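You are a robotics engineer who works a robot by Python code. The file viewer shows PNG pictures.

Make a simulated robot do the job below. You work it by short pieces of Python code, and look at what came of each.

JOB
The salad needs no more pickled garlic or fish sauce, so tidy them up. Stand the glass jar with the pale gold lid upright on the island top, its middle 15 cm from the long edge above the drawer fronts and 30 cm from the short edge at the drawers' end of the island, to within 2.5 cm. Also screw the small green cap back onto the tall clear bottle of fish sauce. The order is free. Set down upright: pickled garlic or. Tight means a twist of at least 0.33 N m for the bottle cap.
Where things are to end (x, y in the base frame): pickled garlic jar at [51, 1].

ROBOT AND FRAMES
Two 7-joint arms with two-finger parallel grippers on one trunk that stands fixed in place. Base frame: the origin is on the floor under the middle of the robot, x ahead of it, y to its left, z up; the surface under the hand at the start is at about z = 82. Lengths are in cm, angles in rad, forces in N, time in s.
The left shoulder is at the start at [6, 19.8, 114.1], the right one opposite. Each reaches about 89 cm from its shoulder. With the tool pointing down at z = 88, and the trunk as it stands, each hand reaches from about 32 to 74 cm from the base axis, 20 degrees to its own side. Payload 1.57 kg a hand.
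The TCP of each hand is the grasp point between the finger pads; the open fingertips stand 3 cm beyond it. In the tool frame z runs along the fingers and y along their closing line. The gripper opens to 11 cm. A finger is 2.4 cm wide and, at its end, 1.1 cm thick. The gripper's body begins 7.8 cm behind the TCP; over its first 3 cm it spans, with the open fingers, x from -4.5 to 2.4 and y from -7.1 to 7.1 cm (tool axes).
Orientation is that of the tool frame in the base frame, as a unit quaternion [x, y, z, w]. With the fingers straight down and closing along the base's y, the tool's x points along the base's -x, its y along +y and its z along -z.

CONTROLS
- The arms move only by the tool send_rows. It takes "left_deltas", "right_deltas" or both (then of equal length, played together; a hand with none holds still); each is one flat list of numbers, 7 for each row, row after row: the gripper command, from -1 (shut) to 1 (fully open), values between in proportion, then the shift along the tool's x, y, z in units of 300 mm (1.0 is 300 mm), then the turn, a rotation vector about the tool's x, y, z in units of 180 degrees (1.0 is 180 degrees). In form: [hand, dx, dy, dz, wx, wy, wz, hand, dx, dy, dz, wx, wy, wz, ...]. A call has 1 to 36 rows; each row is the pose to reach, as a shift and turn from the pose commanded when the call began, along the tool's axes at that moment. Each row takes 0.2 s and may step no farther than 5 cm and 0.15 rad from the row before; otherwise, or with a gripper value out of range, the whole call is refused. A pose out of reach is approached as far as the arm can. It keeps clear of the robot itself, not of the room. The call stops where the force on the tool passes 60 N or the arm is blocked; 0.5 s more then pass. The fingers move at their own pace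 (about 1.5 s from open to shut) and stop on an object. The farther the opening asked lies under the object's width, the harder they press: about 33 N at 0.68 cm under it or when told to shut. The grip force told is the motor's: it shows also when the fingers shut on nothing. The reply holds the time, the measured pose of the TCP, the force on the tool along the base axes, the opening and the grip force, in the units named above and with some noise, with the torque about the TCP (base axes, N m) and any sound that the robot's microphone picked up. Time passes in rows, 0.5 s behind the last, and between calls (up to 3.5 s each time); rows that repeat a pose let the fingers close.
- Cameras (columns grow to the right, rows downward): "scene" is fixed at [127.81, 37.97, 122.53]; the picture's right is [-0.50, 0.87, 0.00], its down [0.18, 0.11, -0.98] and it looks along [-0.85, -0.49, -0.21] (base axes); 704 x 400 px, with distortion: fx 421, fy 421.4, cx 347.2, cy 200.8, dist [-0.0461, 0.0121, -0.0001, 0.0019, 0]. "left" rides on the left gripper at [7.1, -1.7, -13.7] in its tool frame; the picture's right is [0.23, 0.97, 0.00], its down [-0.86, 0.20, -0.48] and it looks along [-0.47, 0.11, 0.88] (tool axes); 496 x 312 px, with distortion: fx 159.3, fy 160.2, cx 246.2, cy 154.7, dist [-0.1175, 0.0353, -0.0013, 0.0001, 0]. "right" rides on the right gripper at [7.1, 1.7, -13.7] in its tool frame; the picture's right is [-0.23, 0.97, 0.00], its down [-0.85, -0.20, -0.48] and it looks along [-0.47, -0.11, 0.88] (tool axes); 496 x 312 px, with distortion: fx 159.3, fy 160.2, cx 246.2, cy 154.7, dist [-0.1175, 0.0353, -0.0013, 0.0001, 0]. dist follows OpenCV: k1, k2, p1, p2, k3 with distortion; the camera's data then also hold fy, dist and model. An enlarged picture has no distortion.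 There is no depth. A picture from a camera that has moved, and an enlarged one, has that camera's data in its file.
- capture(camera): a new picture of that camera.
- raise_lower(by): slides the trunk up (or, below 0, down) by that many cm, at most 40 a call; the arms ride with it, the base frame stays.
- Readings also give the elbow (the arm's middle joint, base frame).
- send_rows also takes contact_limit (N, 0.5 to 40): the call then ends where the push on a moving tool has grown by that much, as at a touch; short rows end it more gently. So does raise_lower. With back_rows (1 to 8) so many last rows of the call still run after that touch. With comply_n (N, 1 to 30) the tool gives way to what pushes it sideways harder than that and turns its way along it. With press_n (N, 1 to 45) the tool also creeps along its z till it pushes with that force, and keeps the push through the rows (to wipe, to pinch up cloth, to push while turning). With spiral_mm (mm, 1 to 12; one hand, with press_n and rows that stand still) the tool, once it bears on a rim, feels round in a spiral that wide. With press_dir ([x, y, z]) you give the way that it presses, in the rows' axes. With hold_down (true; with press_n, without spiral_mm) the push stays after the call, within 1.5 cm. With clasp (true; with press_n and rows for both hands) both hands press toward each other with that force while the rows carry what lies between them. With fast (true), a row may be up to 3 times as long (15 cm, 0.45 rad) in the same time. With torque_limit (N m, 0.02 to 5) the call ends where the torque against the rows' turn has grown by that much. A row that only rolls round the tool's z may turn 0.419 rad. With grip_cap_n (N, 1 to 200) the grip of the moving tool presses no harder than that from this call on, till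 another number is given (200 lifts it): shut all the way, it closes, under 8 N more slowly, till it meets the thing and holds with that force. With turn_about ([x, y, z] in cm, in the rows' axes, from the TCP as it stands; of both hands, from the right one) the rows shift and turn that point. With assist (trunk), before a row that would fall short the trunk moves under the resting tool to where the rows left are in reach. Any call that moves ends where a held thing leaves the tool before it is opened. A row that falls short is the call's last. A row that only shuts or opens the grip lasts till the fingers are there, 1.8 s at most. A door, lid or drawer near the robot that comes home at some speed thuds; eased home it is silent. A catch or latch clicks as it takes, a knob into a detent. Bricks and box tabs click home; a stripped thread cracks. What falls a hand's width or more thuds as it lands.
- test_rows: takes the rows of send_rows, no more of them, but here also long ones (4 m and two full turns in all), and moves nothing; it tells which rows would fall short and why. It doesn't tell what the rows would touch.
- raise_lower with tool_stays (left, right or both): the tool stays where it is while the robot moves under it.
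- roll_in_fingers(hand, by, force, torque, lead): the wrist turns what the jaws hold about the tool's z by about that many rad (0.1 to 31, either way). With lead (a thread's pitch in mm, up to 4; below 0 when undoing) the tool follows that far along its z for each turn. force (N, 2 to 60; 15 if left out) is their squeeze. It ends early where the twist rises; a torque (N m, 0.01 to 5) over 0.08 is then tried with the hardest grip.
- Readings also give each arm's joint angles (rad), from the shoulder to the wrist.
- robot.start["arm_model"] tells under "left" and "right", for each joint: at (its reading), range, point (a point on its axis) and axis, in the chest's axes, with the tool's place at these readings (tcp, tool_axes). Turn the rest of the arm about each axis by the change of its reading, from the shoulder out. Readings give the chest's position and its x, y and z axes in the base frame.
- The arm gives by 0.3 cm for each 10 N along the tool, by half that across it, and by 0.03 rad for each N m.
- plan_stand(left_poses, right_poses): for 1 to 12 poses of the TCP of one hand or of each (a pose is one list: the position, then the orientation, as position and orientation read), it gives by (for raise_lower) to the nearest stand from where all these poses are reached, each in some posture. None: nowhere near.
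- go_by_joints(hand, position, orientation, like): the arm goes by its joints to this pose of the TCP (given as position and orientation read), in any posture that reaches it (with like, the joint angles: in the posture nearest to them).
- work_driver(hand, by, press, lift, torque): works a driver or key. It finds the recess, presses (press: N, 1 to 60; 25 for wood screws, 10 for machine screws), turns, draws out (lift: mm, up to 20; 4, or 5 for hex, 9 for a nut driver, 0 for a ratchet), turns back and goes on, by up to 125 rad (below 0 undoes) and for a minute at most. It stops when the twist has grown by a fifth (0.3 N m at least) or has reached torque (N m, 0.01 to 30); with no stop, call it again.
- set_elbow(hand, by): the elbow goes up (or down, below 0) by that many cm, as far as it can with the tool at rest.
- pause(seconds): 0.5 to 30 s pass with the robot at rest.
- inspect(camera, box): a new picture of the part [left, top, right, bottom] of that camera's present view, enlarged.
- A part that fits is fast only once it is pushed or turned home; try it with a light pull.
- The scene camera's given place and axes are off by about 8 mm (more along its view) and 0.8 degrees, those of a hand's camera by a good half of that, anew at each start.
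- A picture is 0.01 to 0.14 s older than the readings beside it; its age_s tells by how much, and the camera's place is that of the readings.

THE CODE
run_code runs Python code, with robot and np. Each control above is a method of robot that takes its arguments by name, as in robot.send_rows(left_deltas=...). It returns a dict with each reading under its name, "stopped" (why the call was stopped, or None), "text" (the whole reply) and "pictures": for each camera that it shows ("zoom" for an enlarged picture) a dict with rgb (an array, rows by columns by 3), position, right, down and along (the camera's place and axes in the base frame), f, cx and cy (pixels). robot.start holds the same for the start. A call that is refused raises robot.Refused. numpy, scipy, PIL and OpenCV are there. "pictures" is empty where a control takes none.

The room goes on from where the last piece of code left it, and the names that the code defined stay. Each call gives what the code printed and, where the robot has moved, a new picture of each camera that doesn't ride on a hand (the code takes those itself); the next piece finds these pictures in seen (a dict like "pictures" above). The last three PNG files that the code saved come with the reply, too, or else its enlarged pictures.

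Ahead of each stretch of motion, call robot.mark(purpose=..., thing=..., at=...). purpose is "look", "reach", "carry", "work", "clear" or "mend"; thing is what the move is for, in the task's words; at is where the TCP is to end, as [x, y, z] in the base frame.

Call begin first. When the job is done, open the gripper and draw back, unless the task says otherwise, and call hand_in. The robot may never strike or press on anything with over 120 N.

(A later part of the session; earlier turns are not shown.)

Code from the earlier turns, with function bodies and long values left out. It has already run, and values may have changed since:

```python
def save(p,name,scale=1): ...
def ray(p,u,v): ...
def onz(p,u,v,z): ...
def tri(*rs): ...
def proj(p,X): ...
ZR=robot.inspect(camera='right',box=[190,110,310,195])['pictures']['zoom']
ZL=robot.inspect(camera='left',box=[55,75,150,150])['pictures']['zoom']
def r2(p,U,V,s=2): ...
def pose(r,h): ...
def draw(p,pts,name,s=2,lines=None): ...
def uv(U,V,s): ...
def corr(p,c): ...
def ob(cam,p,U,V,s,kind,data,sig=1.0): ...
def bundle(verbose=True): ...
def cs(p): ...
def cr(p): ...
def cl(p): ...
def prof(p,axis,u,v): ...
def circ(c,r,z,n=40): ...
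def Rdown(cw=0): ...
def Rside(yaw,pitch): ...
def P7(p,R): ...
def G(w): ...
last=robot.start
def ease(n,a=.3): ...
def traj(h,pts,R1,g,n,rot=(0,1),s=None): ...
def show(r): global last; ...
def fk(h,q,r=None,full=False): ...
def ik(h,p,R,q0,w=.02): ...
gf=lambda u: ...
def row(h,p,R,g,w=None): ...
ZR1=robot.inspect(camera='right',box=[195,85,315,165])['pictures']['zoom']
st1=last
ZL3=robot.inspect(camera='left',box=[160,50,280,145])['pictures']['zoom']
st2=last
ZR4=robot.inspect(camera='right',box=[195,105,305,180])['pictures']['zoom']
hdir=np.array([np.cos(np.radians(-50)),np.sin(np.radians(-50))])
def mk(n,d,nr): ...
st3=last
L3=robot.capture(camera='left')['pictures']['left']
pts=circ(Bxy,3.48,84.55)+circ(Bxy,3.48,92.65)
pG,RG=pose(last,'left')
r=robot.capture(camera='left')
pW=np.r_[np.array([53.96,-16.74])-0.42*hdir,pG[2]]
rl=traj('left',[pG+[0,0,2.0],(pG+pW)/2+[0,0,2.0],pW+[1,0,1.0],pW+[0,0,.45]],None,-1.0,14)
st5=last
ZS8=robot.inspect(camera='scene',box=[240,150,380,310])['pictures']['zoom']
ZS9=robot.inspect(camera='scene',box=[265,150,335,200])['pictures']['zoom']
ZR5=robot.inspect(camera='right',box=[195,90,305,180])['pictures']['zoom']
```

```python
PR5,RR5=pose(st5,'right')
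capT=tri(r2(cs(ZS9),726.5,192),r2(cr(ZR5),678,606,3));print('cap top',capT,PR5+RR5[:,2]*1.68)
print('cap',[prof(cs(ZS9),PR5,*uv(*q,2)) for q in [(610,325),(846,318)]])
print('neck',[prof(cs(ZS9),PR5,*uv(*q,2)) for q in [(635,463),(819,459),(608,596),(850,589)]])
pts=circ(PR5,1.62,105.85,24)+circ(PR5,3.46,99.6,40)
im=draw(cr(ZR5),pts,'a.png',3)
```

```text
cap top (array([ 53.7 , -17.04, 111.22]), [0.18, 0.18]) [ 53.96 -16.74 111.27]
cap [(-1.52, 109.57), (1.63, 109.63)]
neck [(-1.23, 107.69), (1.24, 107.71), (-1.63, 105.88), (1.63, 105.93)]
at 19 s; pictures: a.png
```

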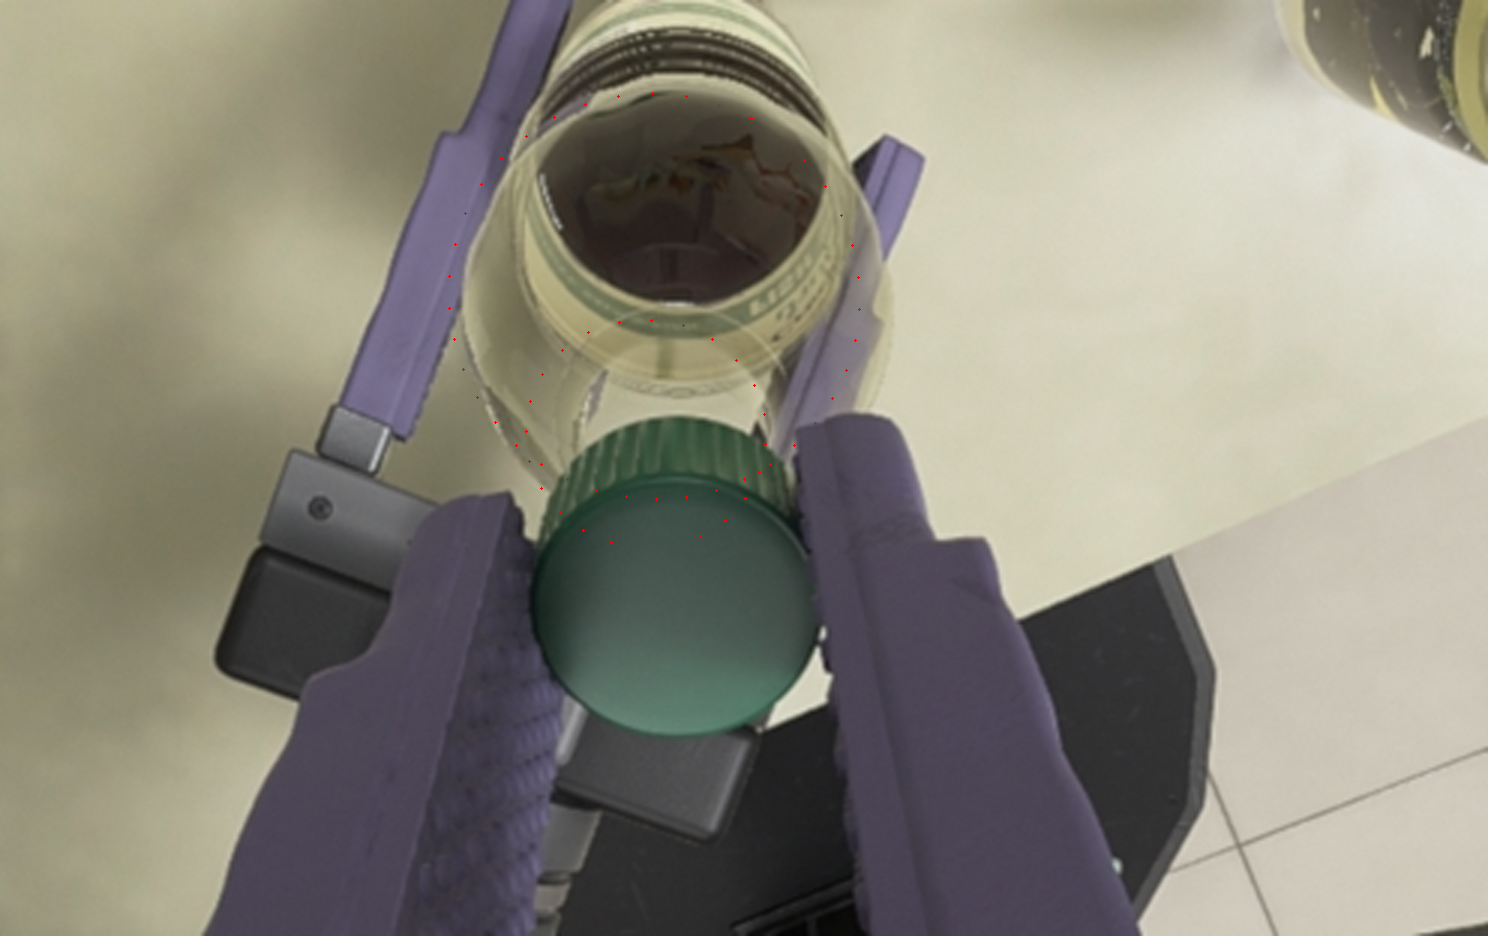

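```python
def intool(p,st,h):
    P0,R0=pose(st,h);return R0.T@(p['position']-P0),R0.T@p['right'],R0.T@p['down'],R0.T@p['along']
np.set_printoptions(precision=3,suppress=True)
for p,st in ((ZR,robot.start),(ZR1,st1),(ZR4,st2),(ZR5,st5)): print(intool(p,st,'right'),p['f'],p['cx'],p['cy'])
for p,st in ((ZL,robot.start),(ZL3,st1),(L3,st3)): print(intool(p,st,'left'))
print([(uv(664,538,3)-[ZR4['cx'],ZR4['cy']])/ZR4['f'],(uv(678,606,3)-[ZR5['cx'],ZR5['cy']])/ZR5['f']])
TR=intool(cr(ZR4),st2,'right')
def crt(p,st):
    P0,R0=pose(st,'right');q=dict(p);q['position']=P0+R0@TR[0];q['right'],q['down'],q['along']=[R0@v for v in TR[1:]];return q
pts=circ(PR5,1.62,105.9,24)+circ(PR5,3.46,99.6,40)+circ(PR5,1.5,111.3,24)
draw(crt(ZR5,st5),pts,'a.png',3)
```

```text
(array([  7.087,   1.38 , -13.616]), array([-0.228,  0.974, -0.001]), array([-0.854, -0.2  , -0.48 ]), array([-0.467, -0.109,  0.877])) 571.4 233.4 163.5
(array([  7.079,   1.582, -13.884]), array([-0.225,  0.974,  0.001]), array([-0.856, -0.197, -0.478]), array([-0.465, -0.108,  0.878])) 599.7 212.3 271.7
(array([  7.182,   1.444, -13.8  ]), array([-0.227,  0.974,  0.001]), array([-0.856, -0.199, -0.477]), array([-0.465, -0.11 ,  0.879])) 650.5 231.4 206.7
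(array([  7.103,   1.921, -13.745]), array([-0.228,  0.974, -0.001]), array([-0.854, -0.2  , -0.479]), array([-0.467, -0.109,  0.878])) 538.5 234.2 224.8
(array([  7.083,  -1.647, -13.691]), array([ 0.229,  0.973, -0.002]), array([-0.856,  0.2  , -0.477]), array([-0.464,  0.111,  0.879]))
(array([  7.059,  -1.82 , -13.551]), array([ 0.226,  0.974, -0.001]), array([-0.857,  0.199, -0.476]), array([-0.463,  0.108,  0.879]))
(array([  7.188,  -1.642, -13.737]), array([0.225, 0.974, 0.003]), array([-0.855,  0.199, -0.479]), array([-0.467,  0.105,  0.878]))
[array([-0.016, -0.043]), array([-0.016, -0.043])]
at 19 s; pictures: a.png
```

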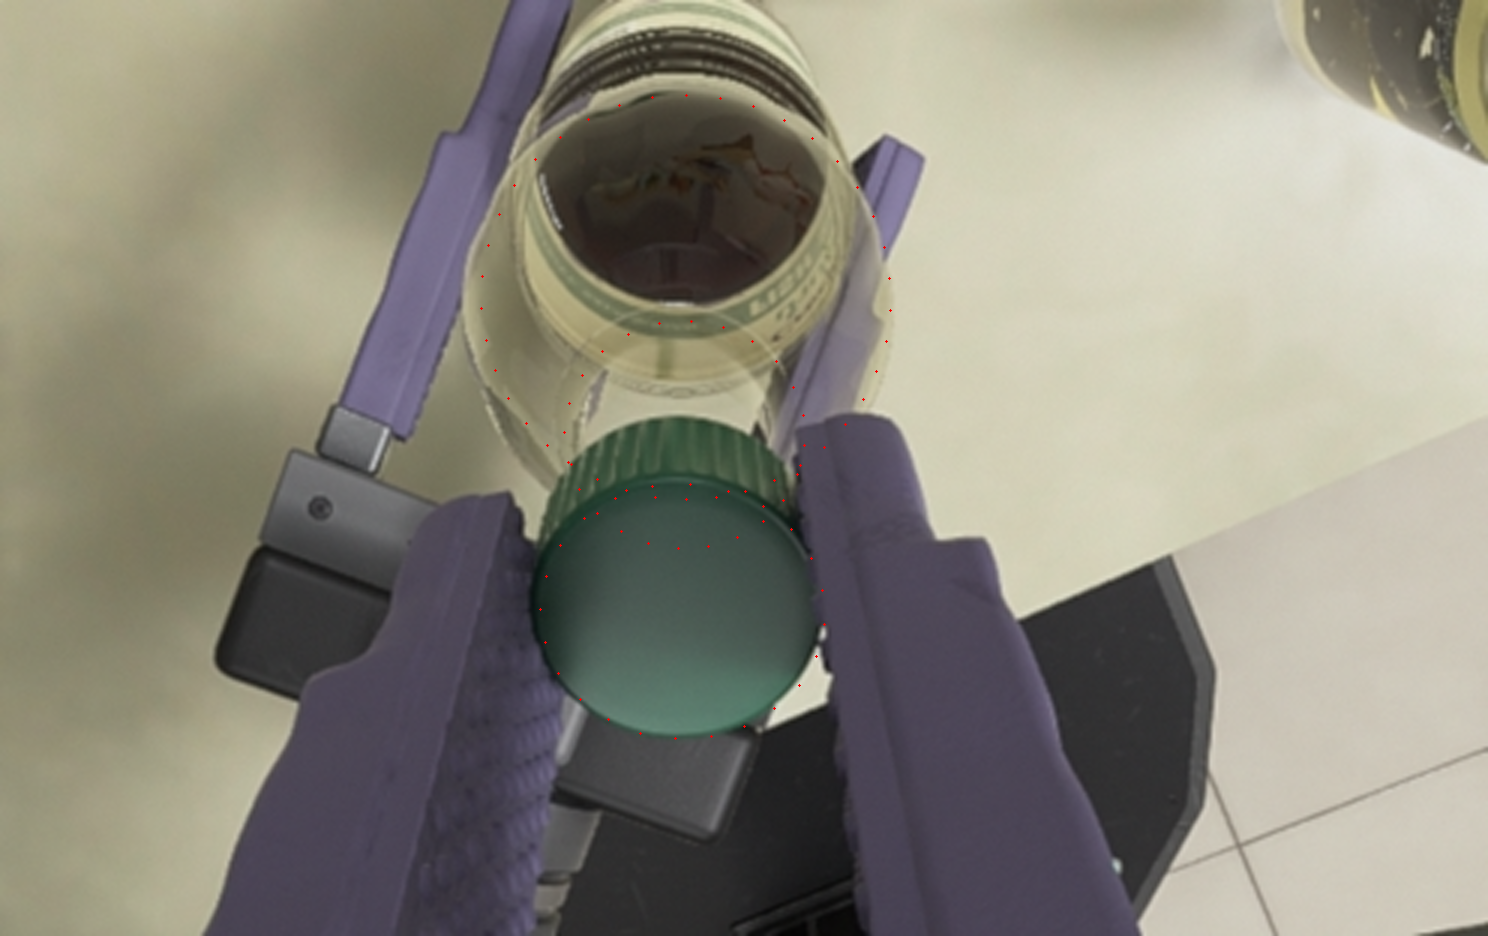

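```python
def rel(h,d,g,n=1,s=None):
    p0,R0=pose(last,h);out=[]
    for u in (s if s is not None else ease(n)): out+=[g]+list(R0.T@np.array(d,float)*u/30)+[0,0,0]
    return [float(v) for v in out]
robot.mark(purpose='carry',thing='small green cap',at=[54.06,-16.72,110.85])
show(robot.send_rows(left_deltas=rel('left',[0,0,-.55],-1.,4),right_deltas=rel('right',[.1,.02,-2.1],-1.,4)))
st6=last
ZS9=robot.inspect(camera='scene',box=[265,155,335,205])['pictures']['zoom']
ZR6=robot.inspect(camera='right',box=[205,100,285,170])['pictures']['zoom']
PR6,RR6=pose(st6,'right')
pts=circ(PR6,1.62,105.38,24)+circ(PR6,3.46,99.1,40)+circ(PR6,1.5,PR6[2]-1.65,24)
save(ZS9,'b.png',2);draw(crt(ZR6,st6),pts,'a.png',3)
```

```text
clock: 20.5
left_position: [53.58, -16.52, 90.52]
left_orientation: [0.356, 0.765, -0.228, 0.487]
left_force: [0.0, -0.4, 0.3]
left_moment: [-0.03, 0.04, 0.02]
left_grip_width: 6.94
left_finger_force: 16.1
left_joint angles: [0.41, 1.328, 0.819, 2.011, 0.054, -0.611, -1.435]
left_elbow: [35.2, 30.64, 115.14]
right_position: [53.91, -16.76, 110.85]
right_orientation: [0.993, -0.12, 0.001, 0.002]
right_force: [0.5, -0.1, -0.5]
right_moment: [0.01, -0.01, -0.03]
right_grip_width: 2.99
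right_finger_force: 18.5
right_joint angles: [-0.024, 0.433, 0.255, 1.478, -0.459, 1.361, -2.515]
right_elbow: [22.1, -27.86, 139.41]
left joints allow a turn about the tool's z of: [4.014, -5.585]
right joints allow a turn about the tool's z of: [6.283, -0.524]
trunk travel left (down, up): [-58.9, 0.1]
chest position: [0.21, -0.02, 113.75]
chest axes: [[1.0, 0.0, -0.0021], [0.0, 1.0, 0.0002], [0.0021, -0.0002, 1.0]]
at 20 s; pictures: scene, b.png, a.png
```

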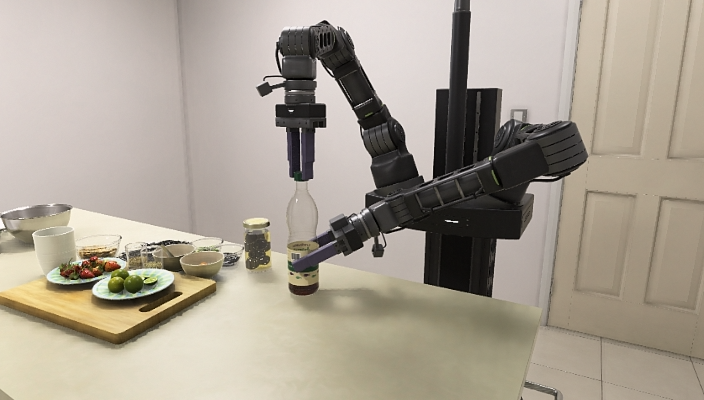

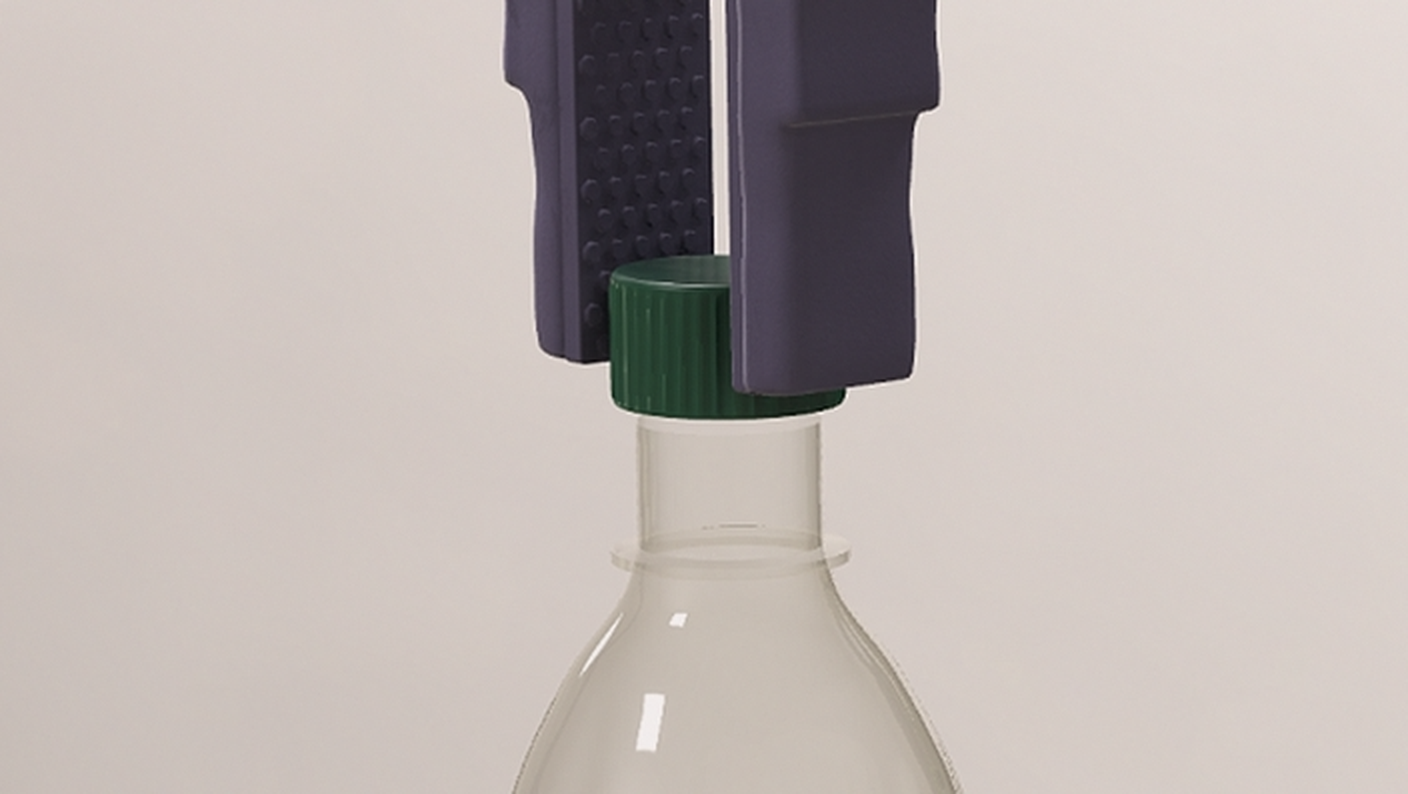

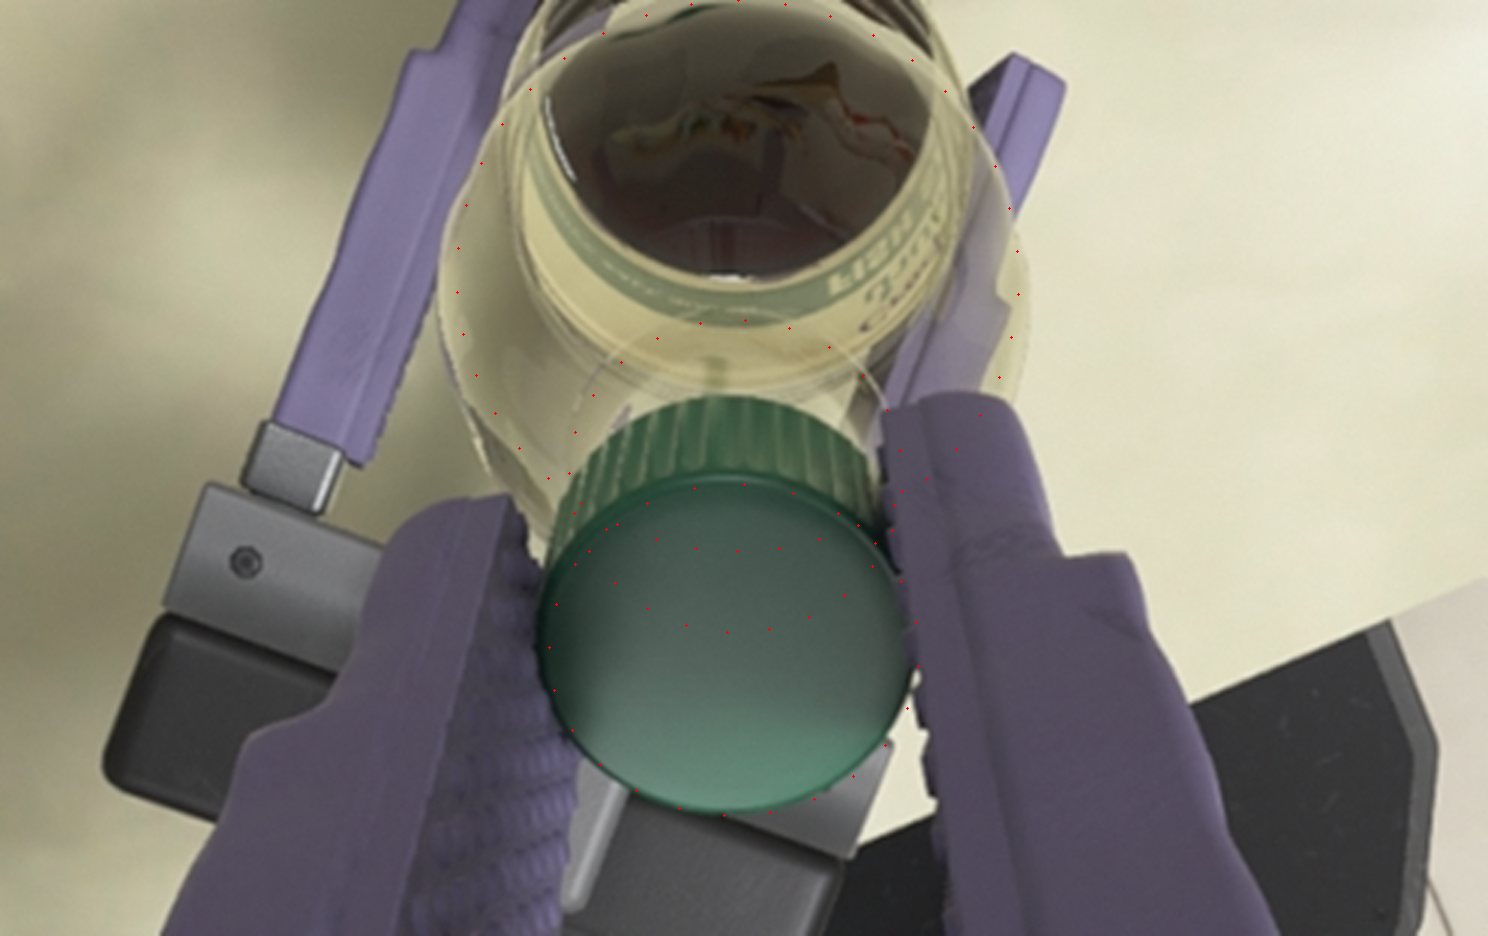

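```python
robot.mark(purpose='carry',thing='small green cap',at=[53.95,-16.75,109.6])
show(robot.send_rows(right_deltas=rel('right',[0,0,-1.75],-1.,s=np.linspace(0,1,8)[1:]),contact_limit=4))
st7=last
ZS9=robot.inspect(camera='scene',box=[265,155,335,205])['pictures']['zoom']
save(ZS9,'b.png',2)
```

```text
clock: 22.5
left_position: [53.55, -16.52, 90.52]
left_orientation: [0.355, 0.765, -0.228, 0.487]
left_force: [0.8, -0.7, 0.1]
left_moment: [-0.01, -0.05, 0.02]
left_grip_width: 6.94
left_finger_force: 16.7
left_joint angles: [0.41, 1.328, 0.819, 2.012, 0.052, -0.613, -1.435]
left_elbow: [35.2, 30.64, 115.14]
right_position: [53.92, -16.75, 109.68]
right_orientation: [0.993, -0.12, 0.001, 0.001]
right_force: [-0.7, 0.0, 0.3]
right_moment: [0.02, 0.04, -0.01]
right_grip_width: 2.99
right_finger_force: 18.5
right_joint angles: [-0.016, 0.44, 0.251, 1.506, -0.463, 1.326, -2.512]
right_elbow: [22.19, -27.8, 138.84]
right joints allow a turn about the tool's z of: [6.283, -0.524]
trunk travel left (down, up): [-58.6, 0.4]
chest position: [0.22, -0.04, 113.74]
chest axes: [[1.0, 0.0, -0.0021], [0.0, 1.0, 0.0003], [0.0021, -0.0003, 1.0]]
stopped in row 7 (right hand): the force on the tool changed by as much as was asked; the commanded pose now lies on the row's line, as far along as the tool got
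at 23 s; pictures: scene, b.png
```

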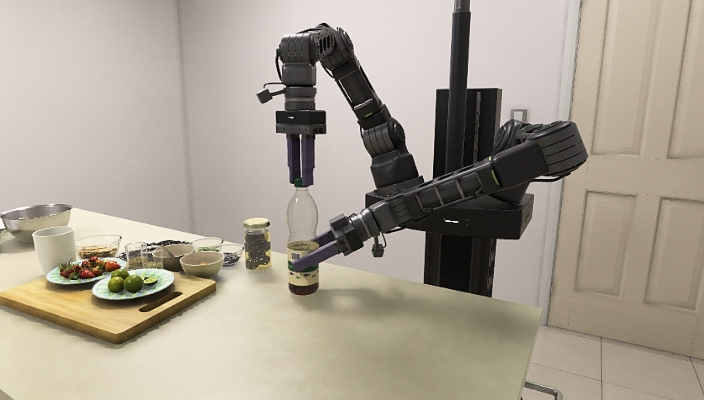

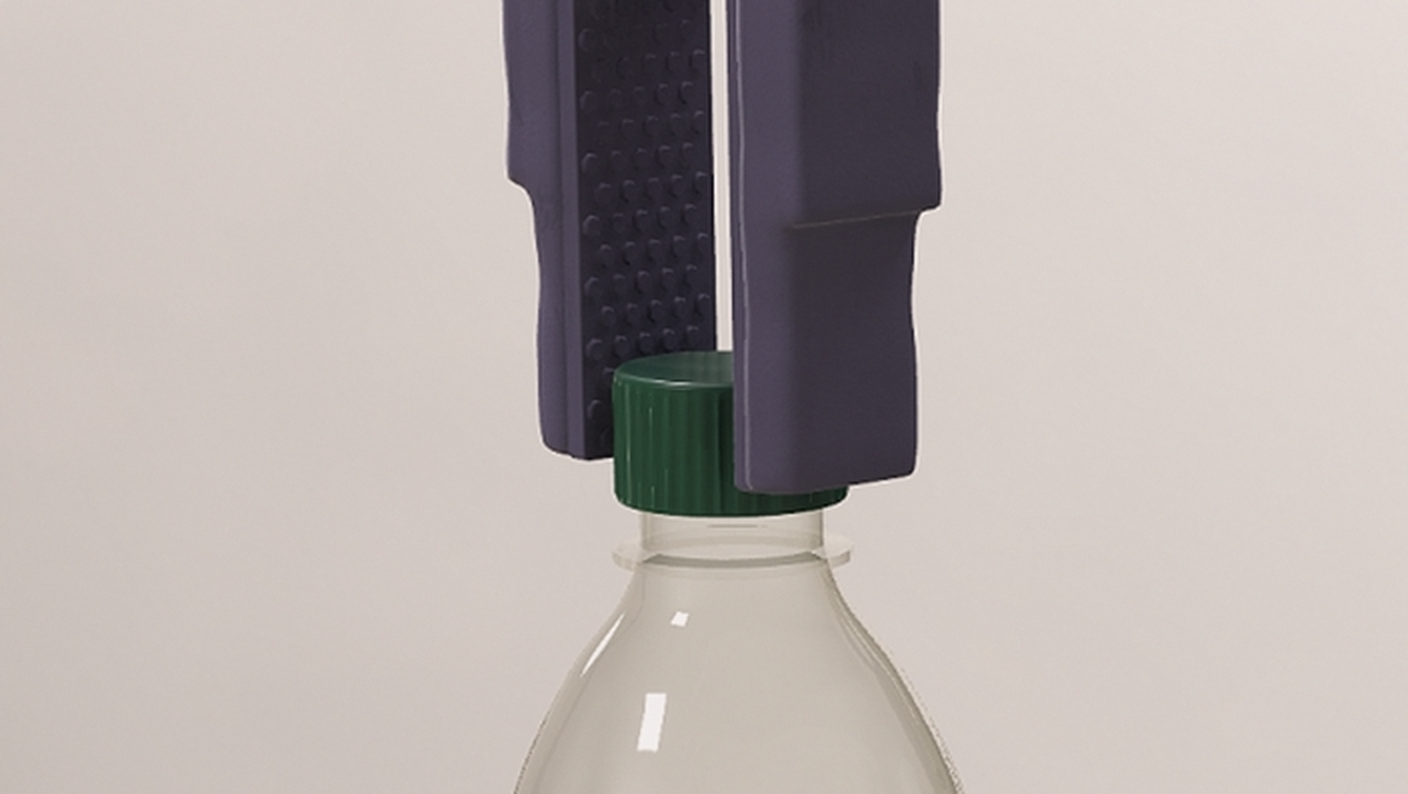

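```python
def roll(angs,g): 
    out=[]
    for a in angs: out+=[g,0,0,0,0,0,a/np.pi]
    return [float(v) for v in out]
robot.mark(purpose='work',thing='small green cap',at=[53.92,-16.75,109.3])
show(robot.send_rows(right_deltas=roll(5.3*ease(24,.12),-1.),press_n=4,torque_limit=0.2))
st8=last
ZS9=robot.inspect(camera='scene',box=[265,155,335,205])['pictures']['zoom']
ZS8=robot.inspect(camera='scene',box=[240,150,380,310])['pictures']['zoom']
save(ZS8,'a.png',2);save(ZS9,'b.png',2)
```

```text
clock: 27.7
left_position: [53.54, -16.54, 90.52]
left_orientation: [0.357, 0.764, -0.228, 0.487]
left_force: [0.4, -0.8, -1.1]
left_moment: [0.02, -0.01, -0.06]
left_grip_width: 6.94
left_finger_force: 16.1
left_joint angles: [0.41, 1.33, 0.819, 2.009, 0.051, -0.611, -1.435]
left_elbow: [35.2, 30.64, 115.14]
right_position: [53.96, -16.76, 109.23]
right_orientation: [0.933, 0.361, 0.001, 0.0]
right_force: [-1.2, 1.1, 4.2]
right_moment: [0.07, 0.25, 0.02]
right_grip_width: 2.99
right_finger_force: 18.3
right_joint angles: [-0.651, 0.497, -0.611, 1.513, -0.077, 1.244, 2.524]
right_elbow: [20.96, -20.38, 140.68]
right joints allow a turn about the tool's z of: [0.873, -5.934]
trunk travel left (down, up): [-58.6, 0.4]
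chest position: [0.25, -0.04, 113.8]
chest axes: [[1.0, 0.0, -0.0017], [0.0, 1.0, 0.0], [0.0017, 0.0, 1.0]]
at 28 s; pictures: scene, a.png, b.png
```

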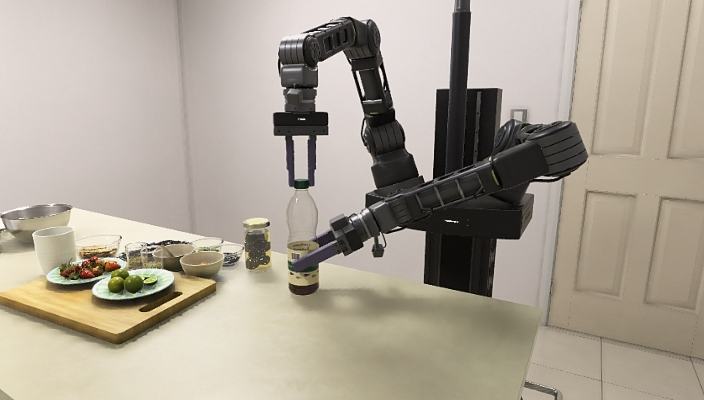

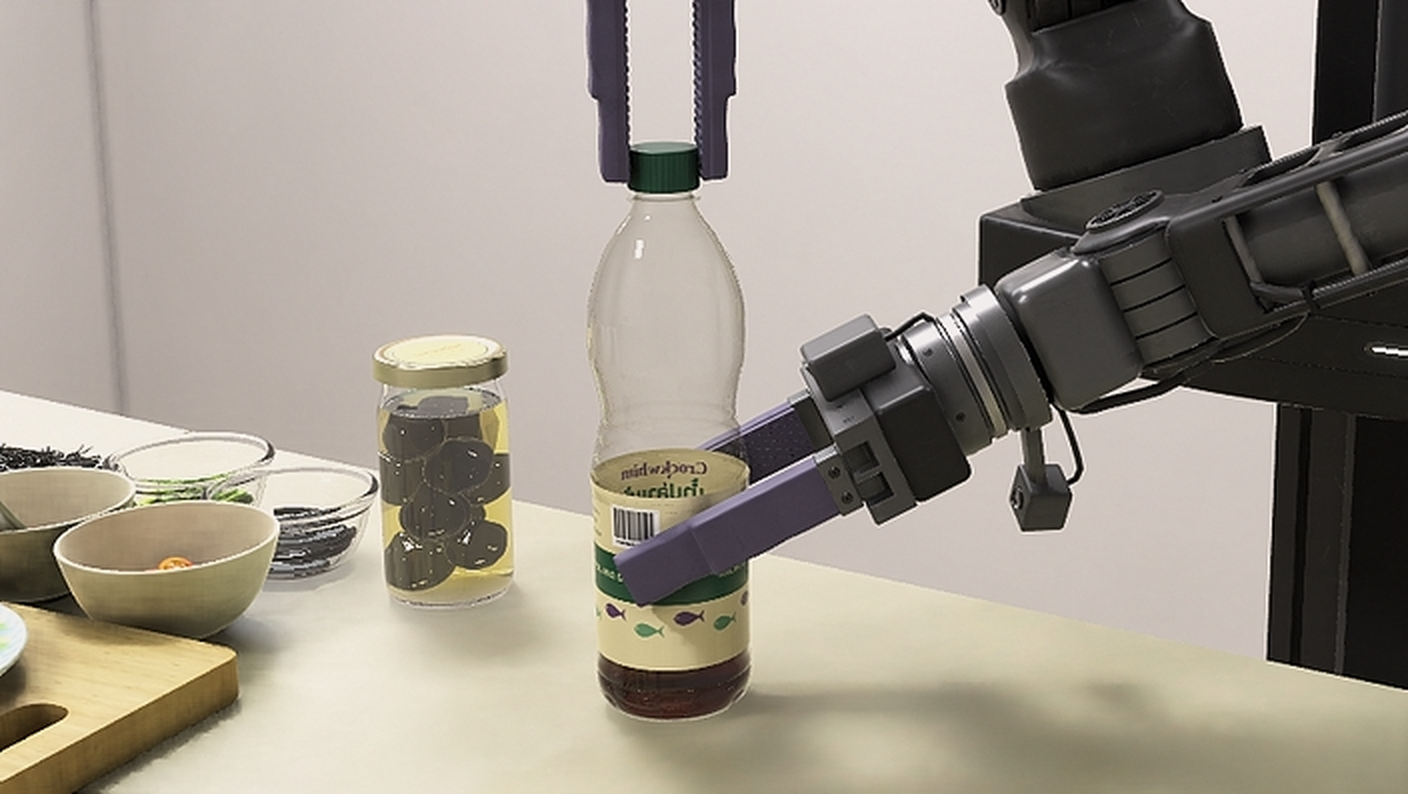

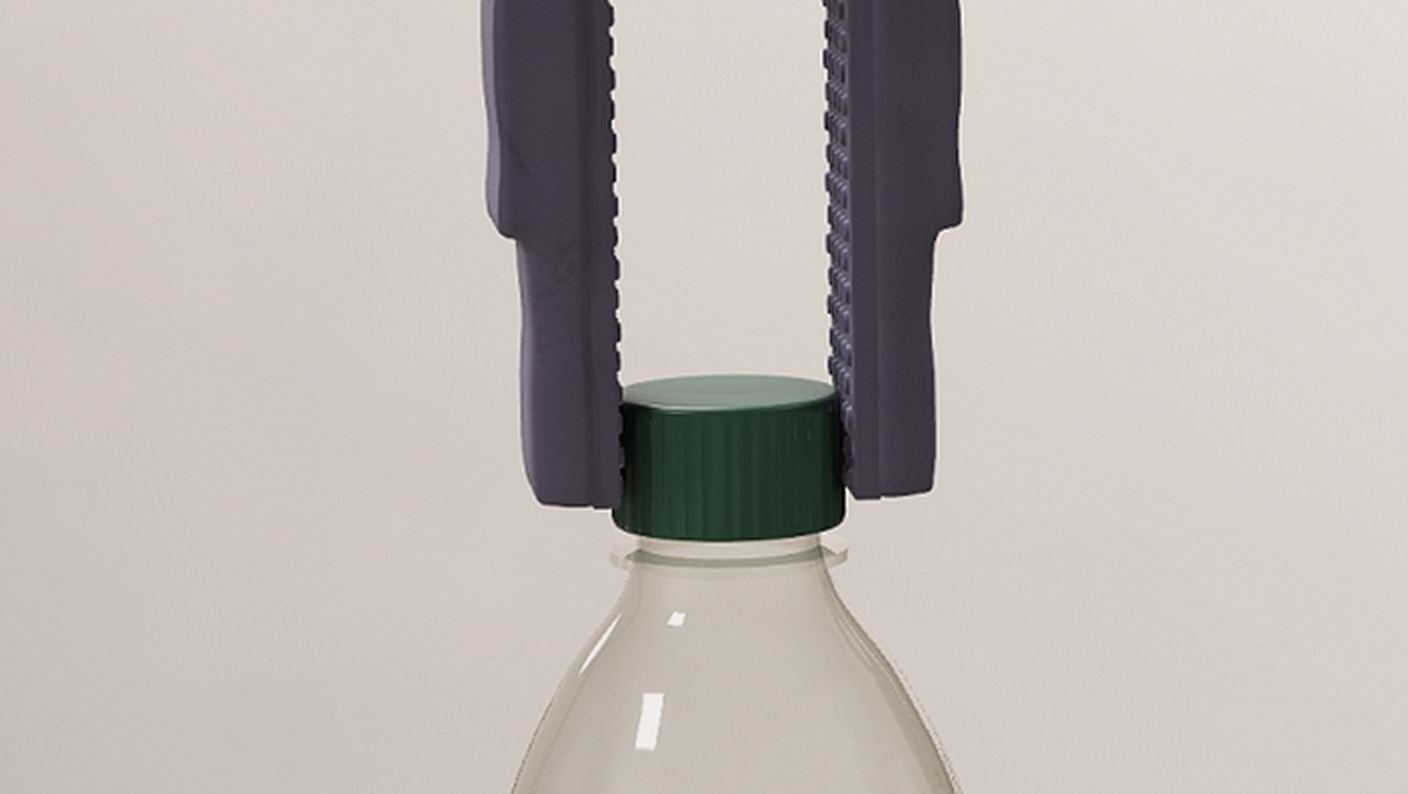

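```python
robot.mark(purpose='work',thing='small green cap',at=[53.94,-16.75,109.0])
go=G(4.1)
rr=roll([0],go)+roll(-5.0*ease(14,.14),go)+roll([-5.0],-1.)
print(np.abs(np.diff(np.array(rr).reshape(-1,7)[:,6])).max()*np.pi)
show(robot.send_rows(right_deltas=rr,grip_cap_n=26))
st9=last
ZS9=robot.inspect(camera='scene',box=[265,155,335,205])['pictures']['zoom']
save(ZS9,'b.png',2)
```

```text
0.40515154321396013
clock: 33.2
left_position: [53.56, -16.51, 90.52]
left_orientation: [0.356, 0.765, -0.228, 0.487]
left_force: [-1.1, 0.4, -0.1]
left_moment: [-0.08, 0.05, 0.0]
left_grip_width: 6.94
left_finger_force: 16.5
left_joint angles: [0.412, 1.328, 0.819, 2.011, 0.052, -0.611, -1.433]
left_elbow: [35.2, 30.64, 115.14]
right_position: [54.05, -16.84, 109.14]
right_orientation: [0.963, -0.269, 0.001, 0.002]
right_force: [0.3, -0.5, -0.1]
right_moment: [0.04, 0.02, 0.0]
right_grip_width: 2.99
right_finger_force: 25.6
right_joint angles: [-0.016, 0.443, 0.246, 1.513, -0.464, 1.312, -2.208]
right_elbow: [22.36, -27.6, 138.84]
right joints allow a turn about the tool's z of: [5.934, -0.873]
trunk travel left (down, up): [-58.6, 0.4]
chest position: [0.3, -0.05, 113.8]
chest axes: [[1.0, 0.0, -0.0021], [0.0, 1.0, 0.0002], [0.0021, -0.0002, 1.0]]
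at 33 s; pictures: scene, b.png
```

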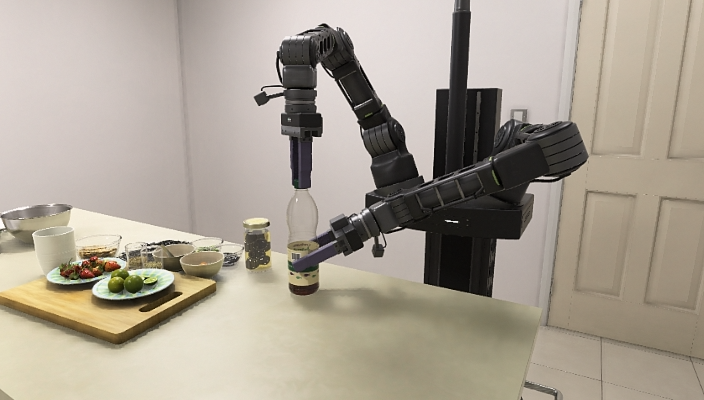

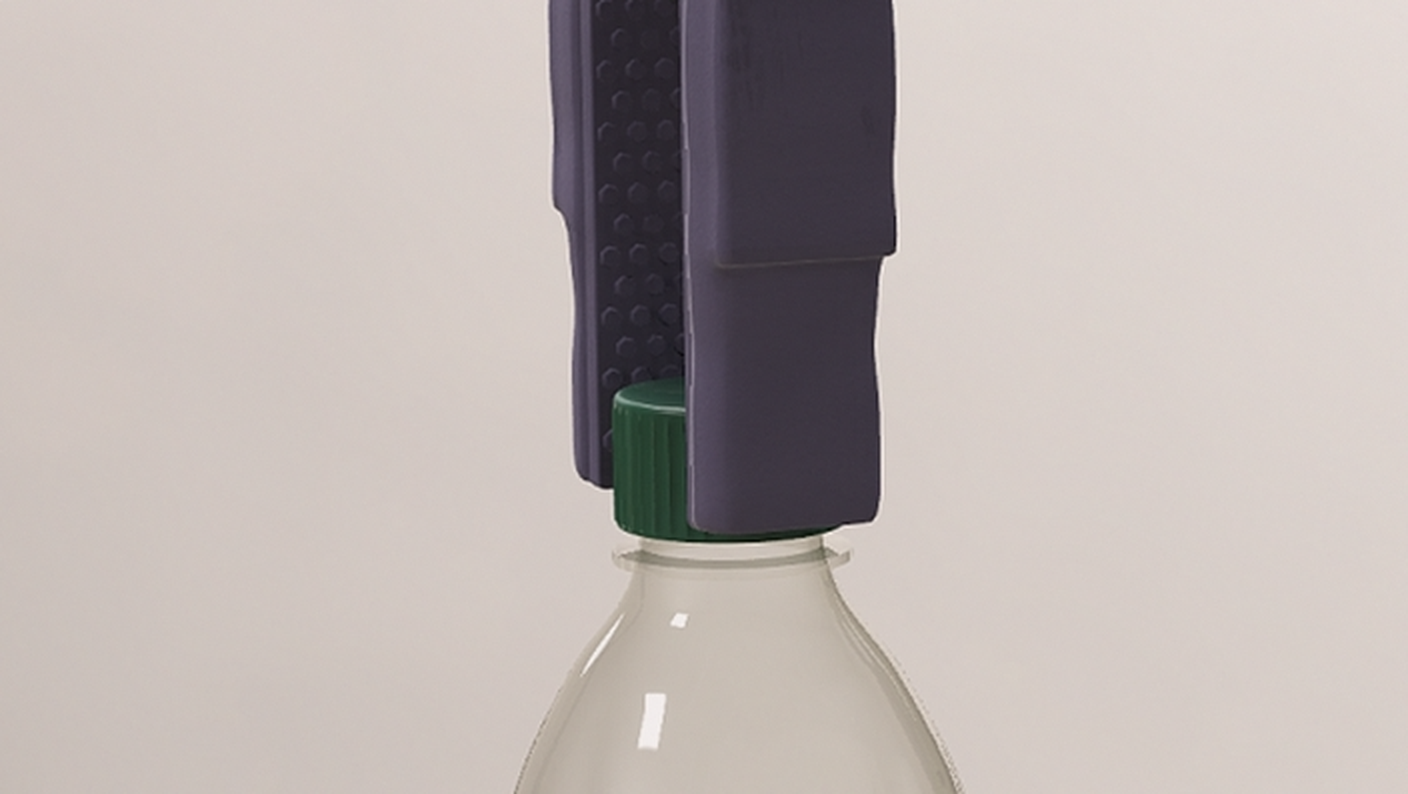

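```python
show(robot.send_rows(right_deltas=roll(5.0*ease(34,.06),-1.),press_n=3,torque_limit=0.2))
st10=last
ZS9=robot.inspect(camera='scene',box=[265,155,335,205])['pictures']['zoom']
ZS8=robot.inspect(camera='scene',box=[240,150,380,310])['pictures']['zoom']
save(ZS8,'a.png',2);save(ZS9,'b.png',2)
```

```text
clock: 35.0
left_position: [53.54, -16.48, 90.52]
left_orientation: [0.355, 0.765, -0.227, 0.487]
left_force: [0.3, 0.8, 0.0]
left_moment: [0.04, -0.08, 0.34]
left_grip_width: 6.91
left_finger_force: 15.5
left_joint angles: [0.41, 1.328, 0.819, 2.014, 0.052, -0.618, -1.433]
left_elbow: [35.2, 30.64, 115.14]
right_position: [53.82, -16.87, 108.97]
right_orientation: [0.82, -0.573, 0.0, 0.001]
right_force: [-0.2, 0.8, 0.8]
right_moment: [0.0, 0.02, -0.35]
right_grip_width: 2.98
right_finger_force: 25.5
right_joint angles: [-0.091, 0.435, 0.145, 1.518, -0.421, 1.299, -1.564]
right_elbow: [22.17, -26.92, 139.54]
right joints allow a turn about the tool's z of: [5.236, -1.571]
trunk travel left (down, up): [-58.6, 0.4]
chest position: [0.3, -0.07, 113.8]
chest axes: [[1.0, 0.0, -0.0021], [0.0, 1.0, 0.0003], [0.0021, -0.0003, 1.0]]
stopped in row 7 (right hand): the torque grew by the amount asked; the commanded pose is now the measured one
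at 35 s; pictures: scene, a.png, b.png
```

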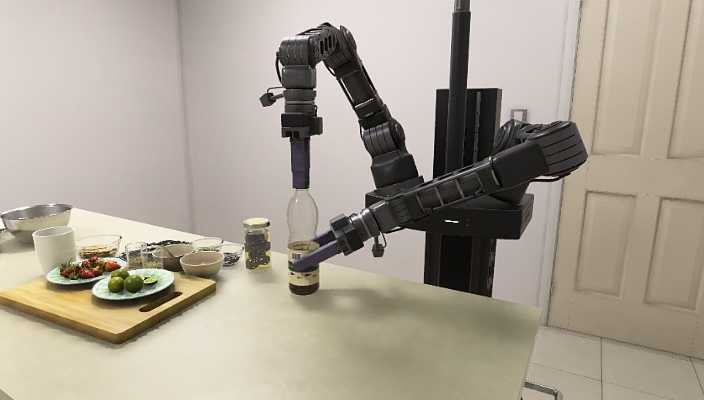

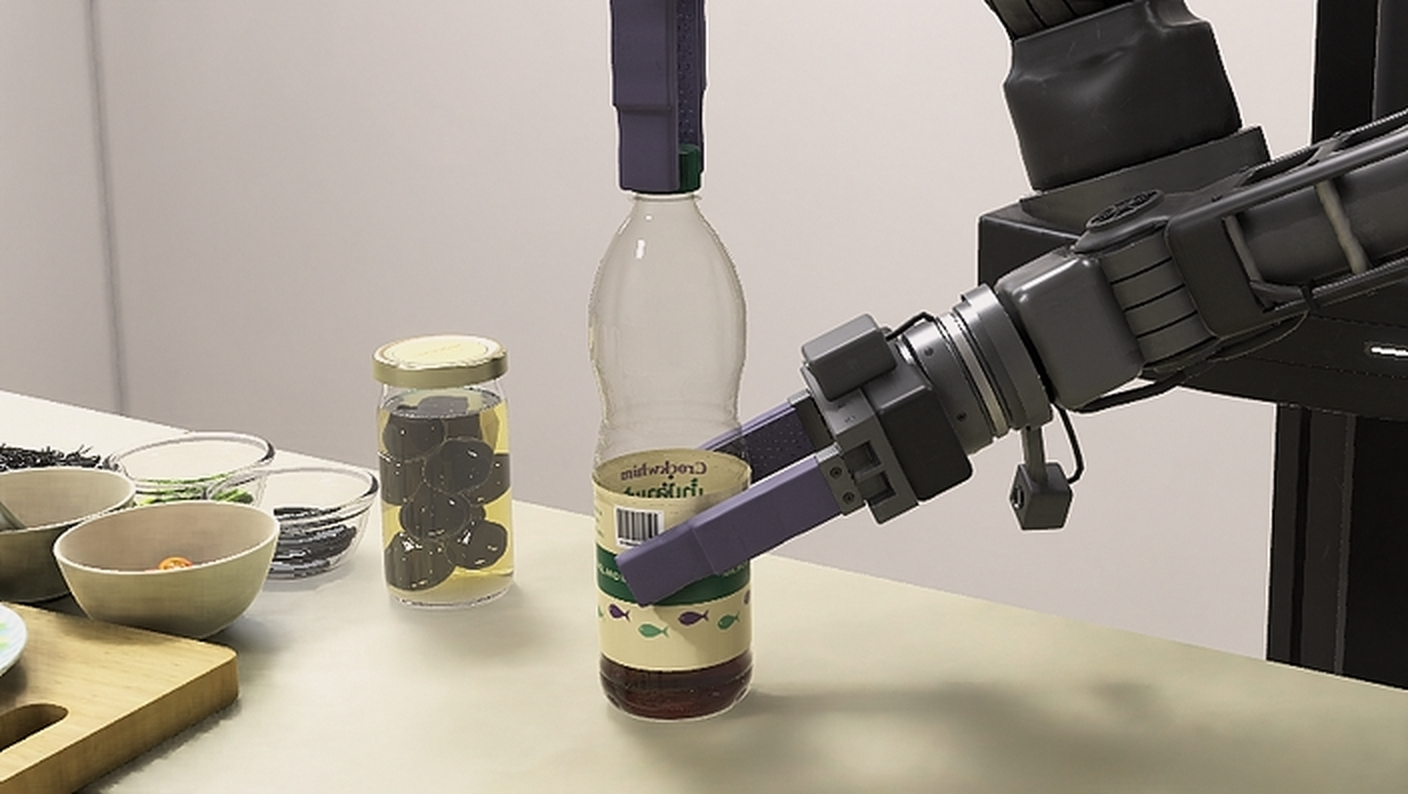

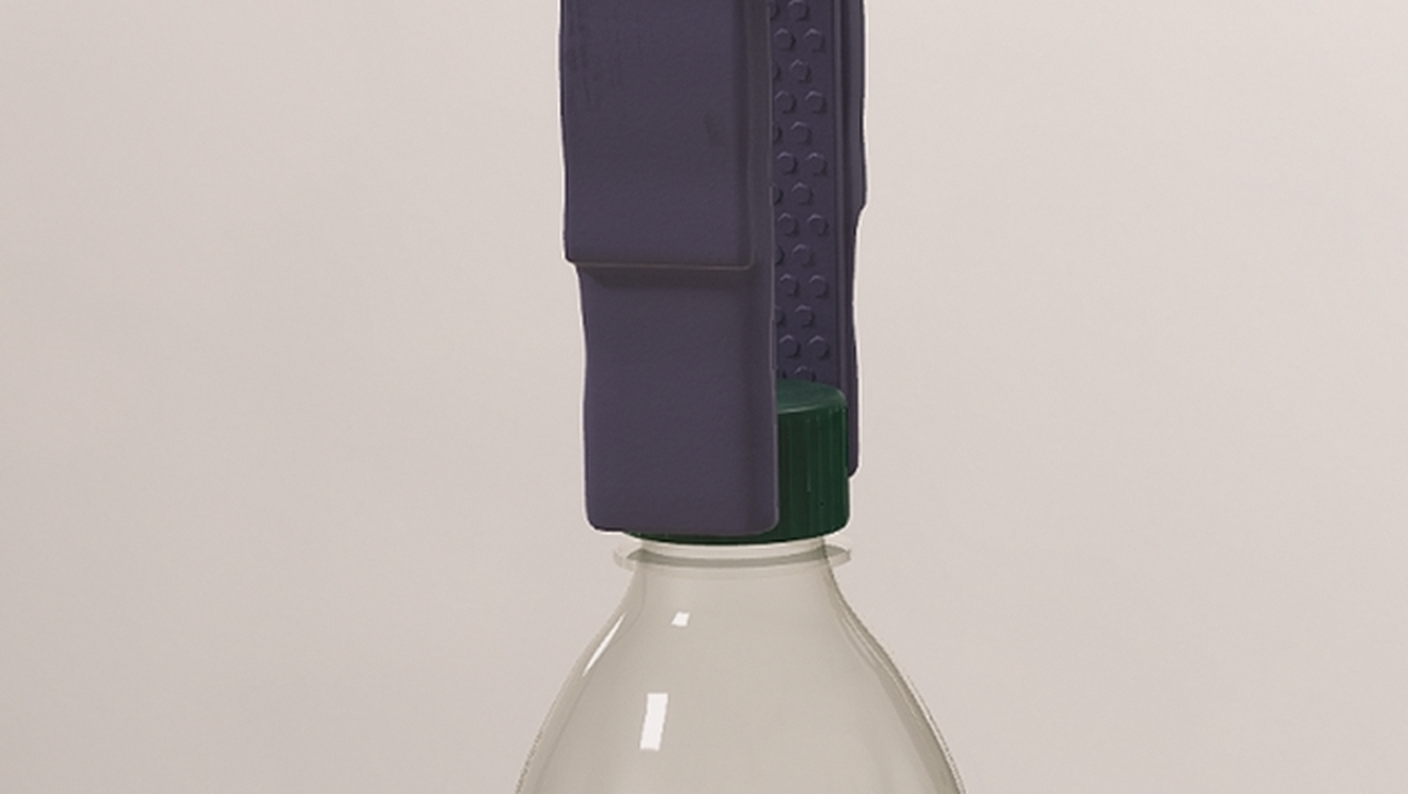

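```python
show(robot.send_rows(right_deltas=roll(np.linspace(0,.16,6)[1:],-1.),torque_limit=1.0))
st11=last
ZS9=robot.inspect(camera='scene',box=[265,155,335,205])['pictures']['zoom']
ZS8=robot.inspect(camera='scene',box=[240,150,380,310])['pictures']['zoom']
save(ZS8,'a.png',2);save(ZS9,'b.png',2)
```

```text
clock: 36.3
left_position: [53.57, -16.42, 90.55]
left_orientation: [0.363, 0.761, -0.236, 0.483]
left_force: [2.0, 0.1, 0.0]
left_moment: [-0.13, 0.2, -0.49]
left_grip_width: 6.91
left_finger_force: 15.2
left_joint angles: [0.421, 1.325, 0.82, 2.005, 0.045, -0.574, -1.435]
left_elbow: [34.73, 30.95, 115.38]
right_position: [54.04, -16.75, 109.15]
right_orientation: [0.779, -0.627, 0.0, 0.004]
right_force: [-1.1, -1.3, 0.0]
right_moment: [-0.05, 0.04, 0.48]
right_grip_width: 2.99
right_finger_force: 25.8
right_joint angles: [-0.108, 0.442, 0.124, 1.51, -0.412, 1.304, -1.433]
right_elbow: [22.23, -26.91, 139.3]
right joints allow a turn about the tool's z of: [5.061, -1.745]
trunk travel left (down, up): [-58.6, 0.4]
chest position: [0.3, -0.06, 113.8]
chest axes: [[1.0, 0.0, -0.0021], [0.0, 1.0, 0.0003], [0.0021, -0.0003, 1.0]]
at 36 s; pictures: scene, a.png, b.png
```

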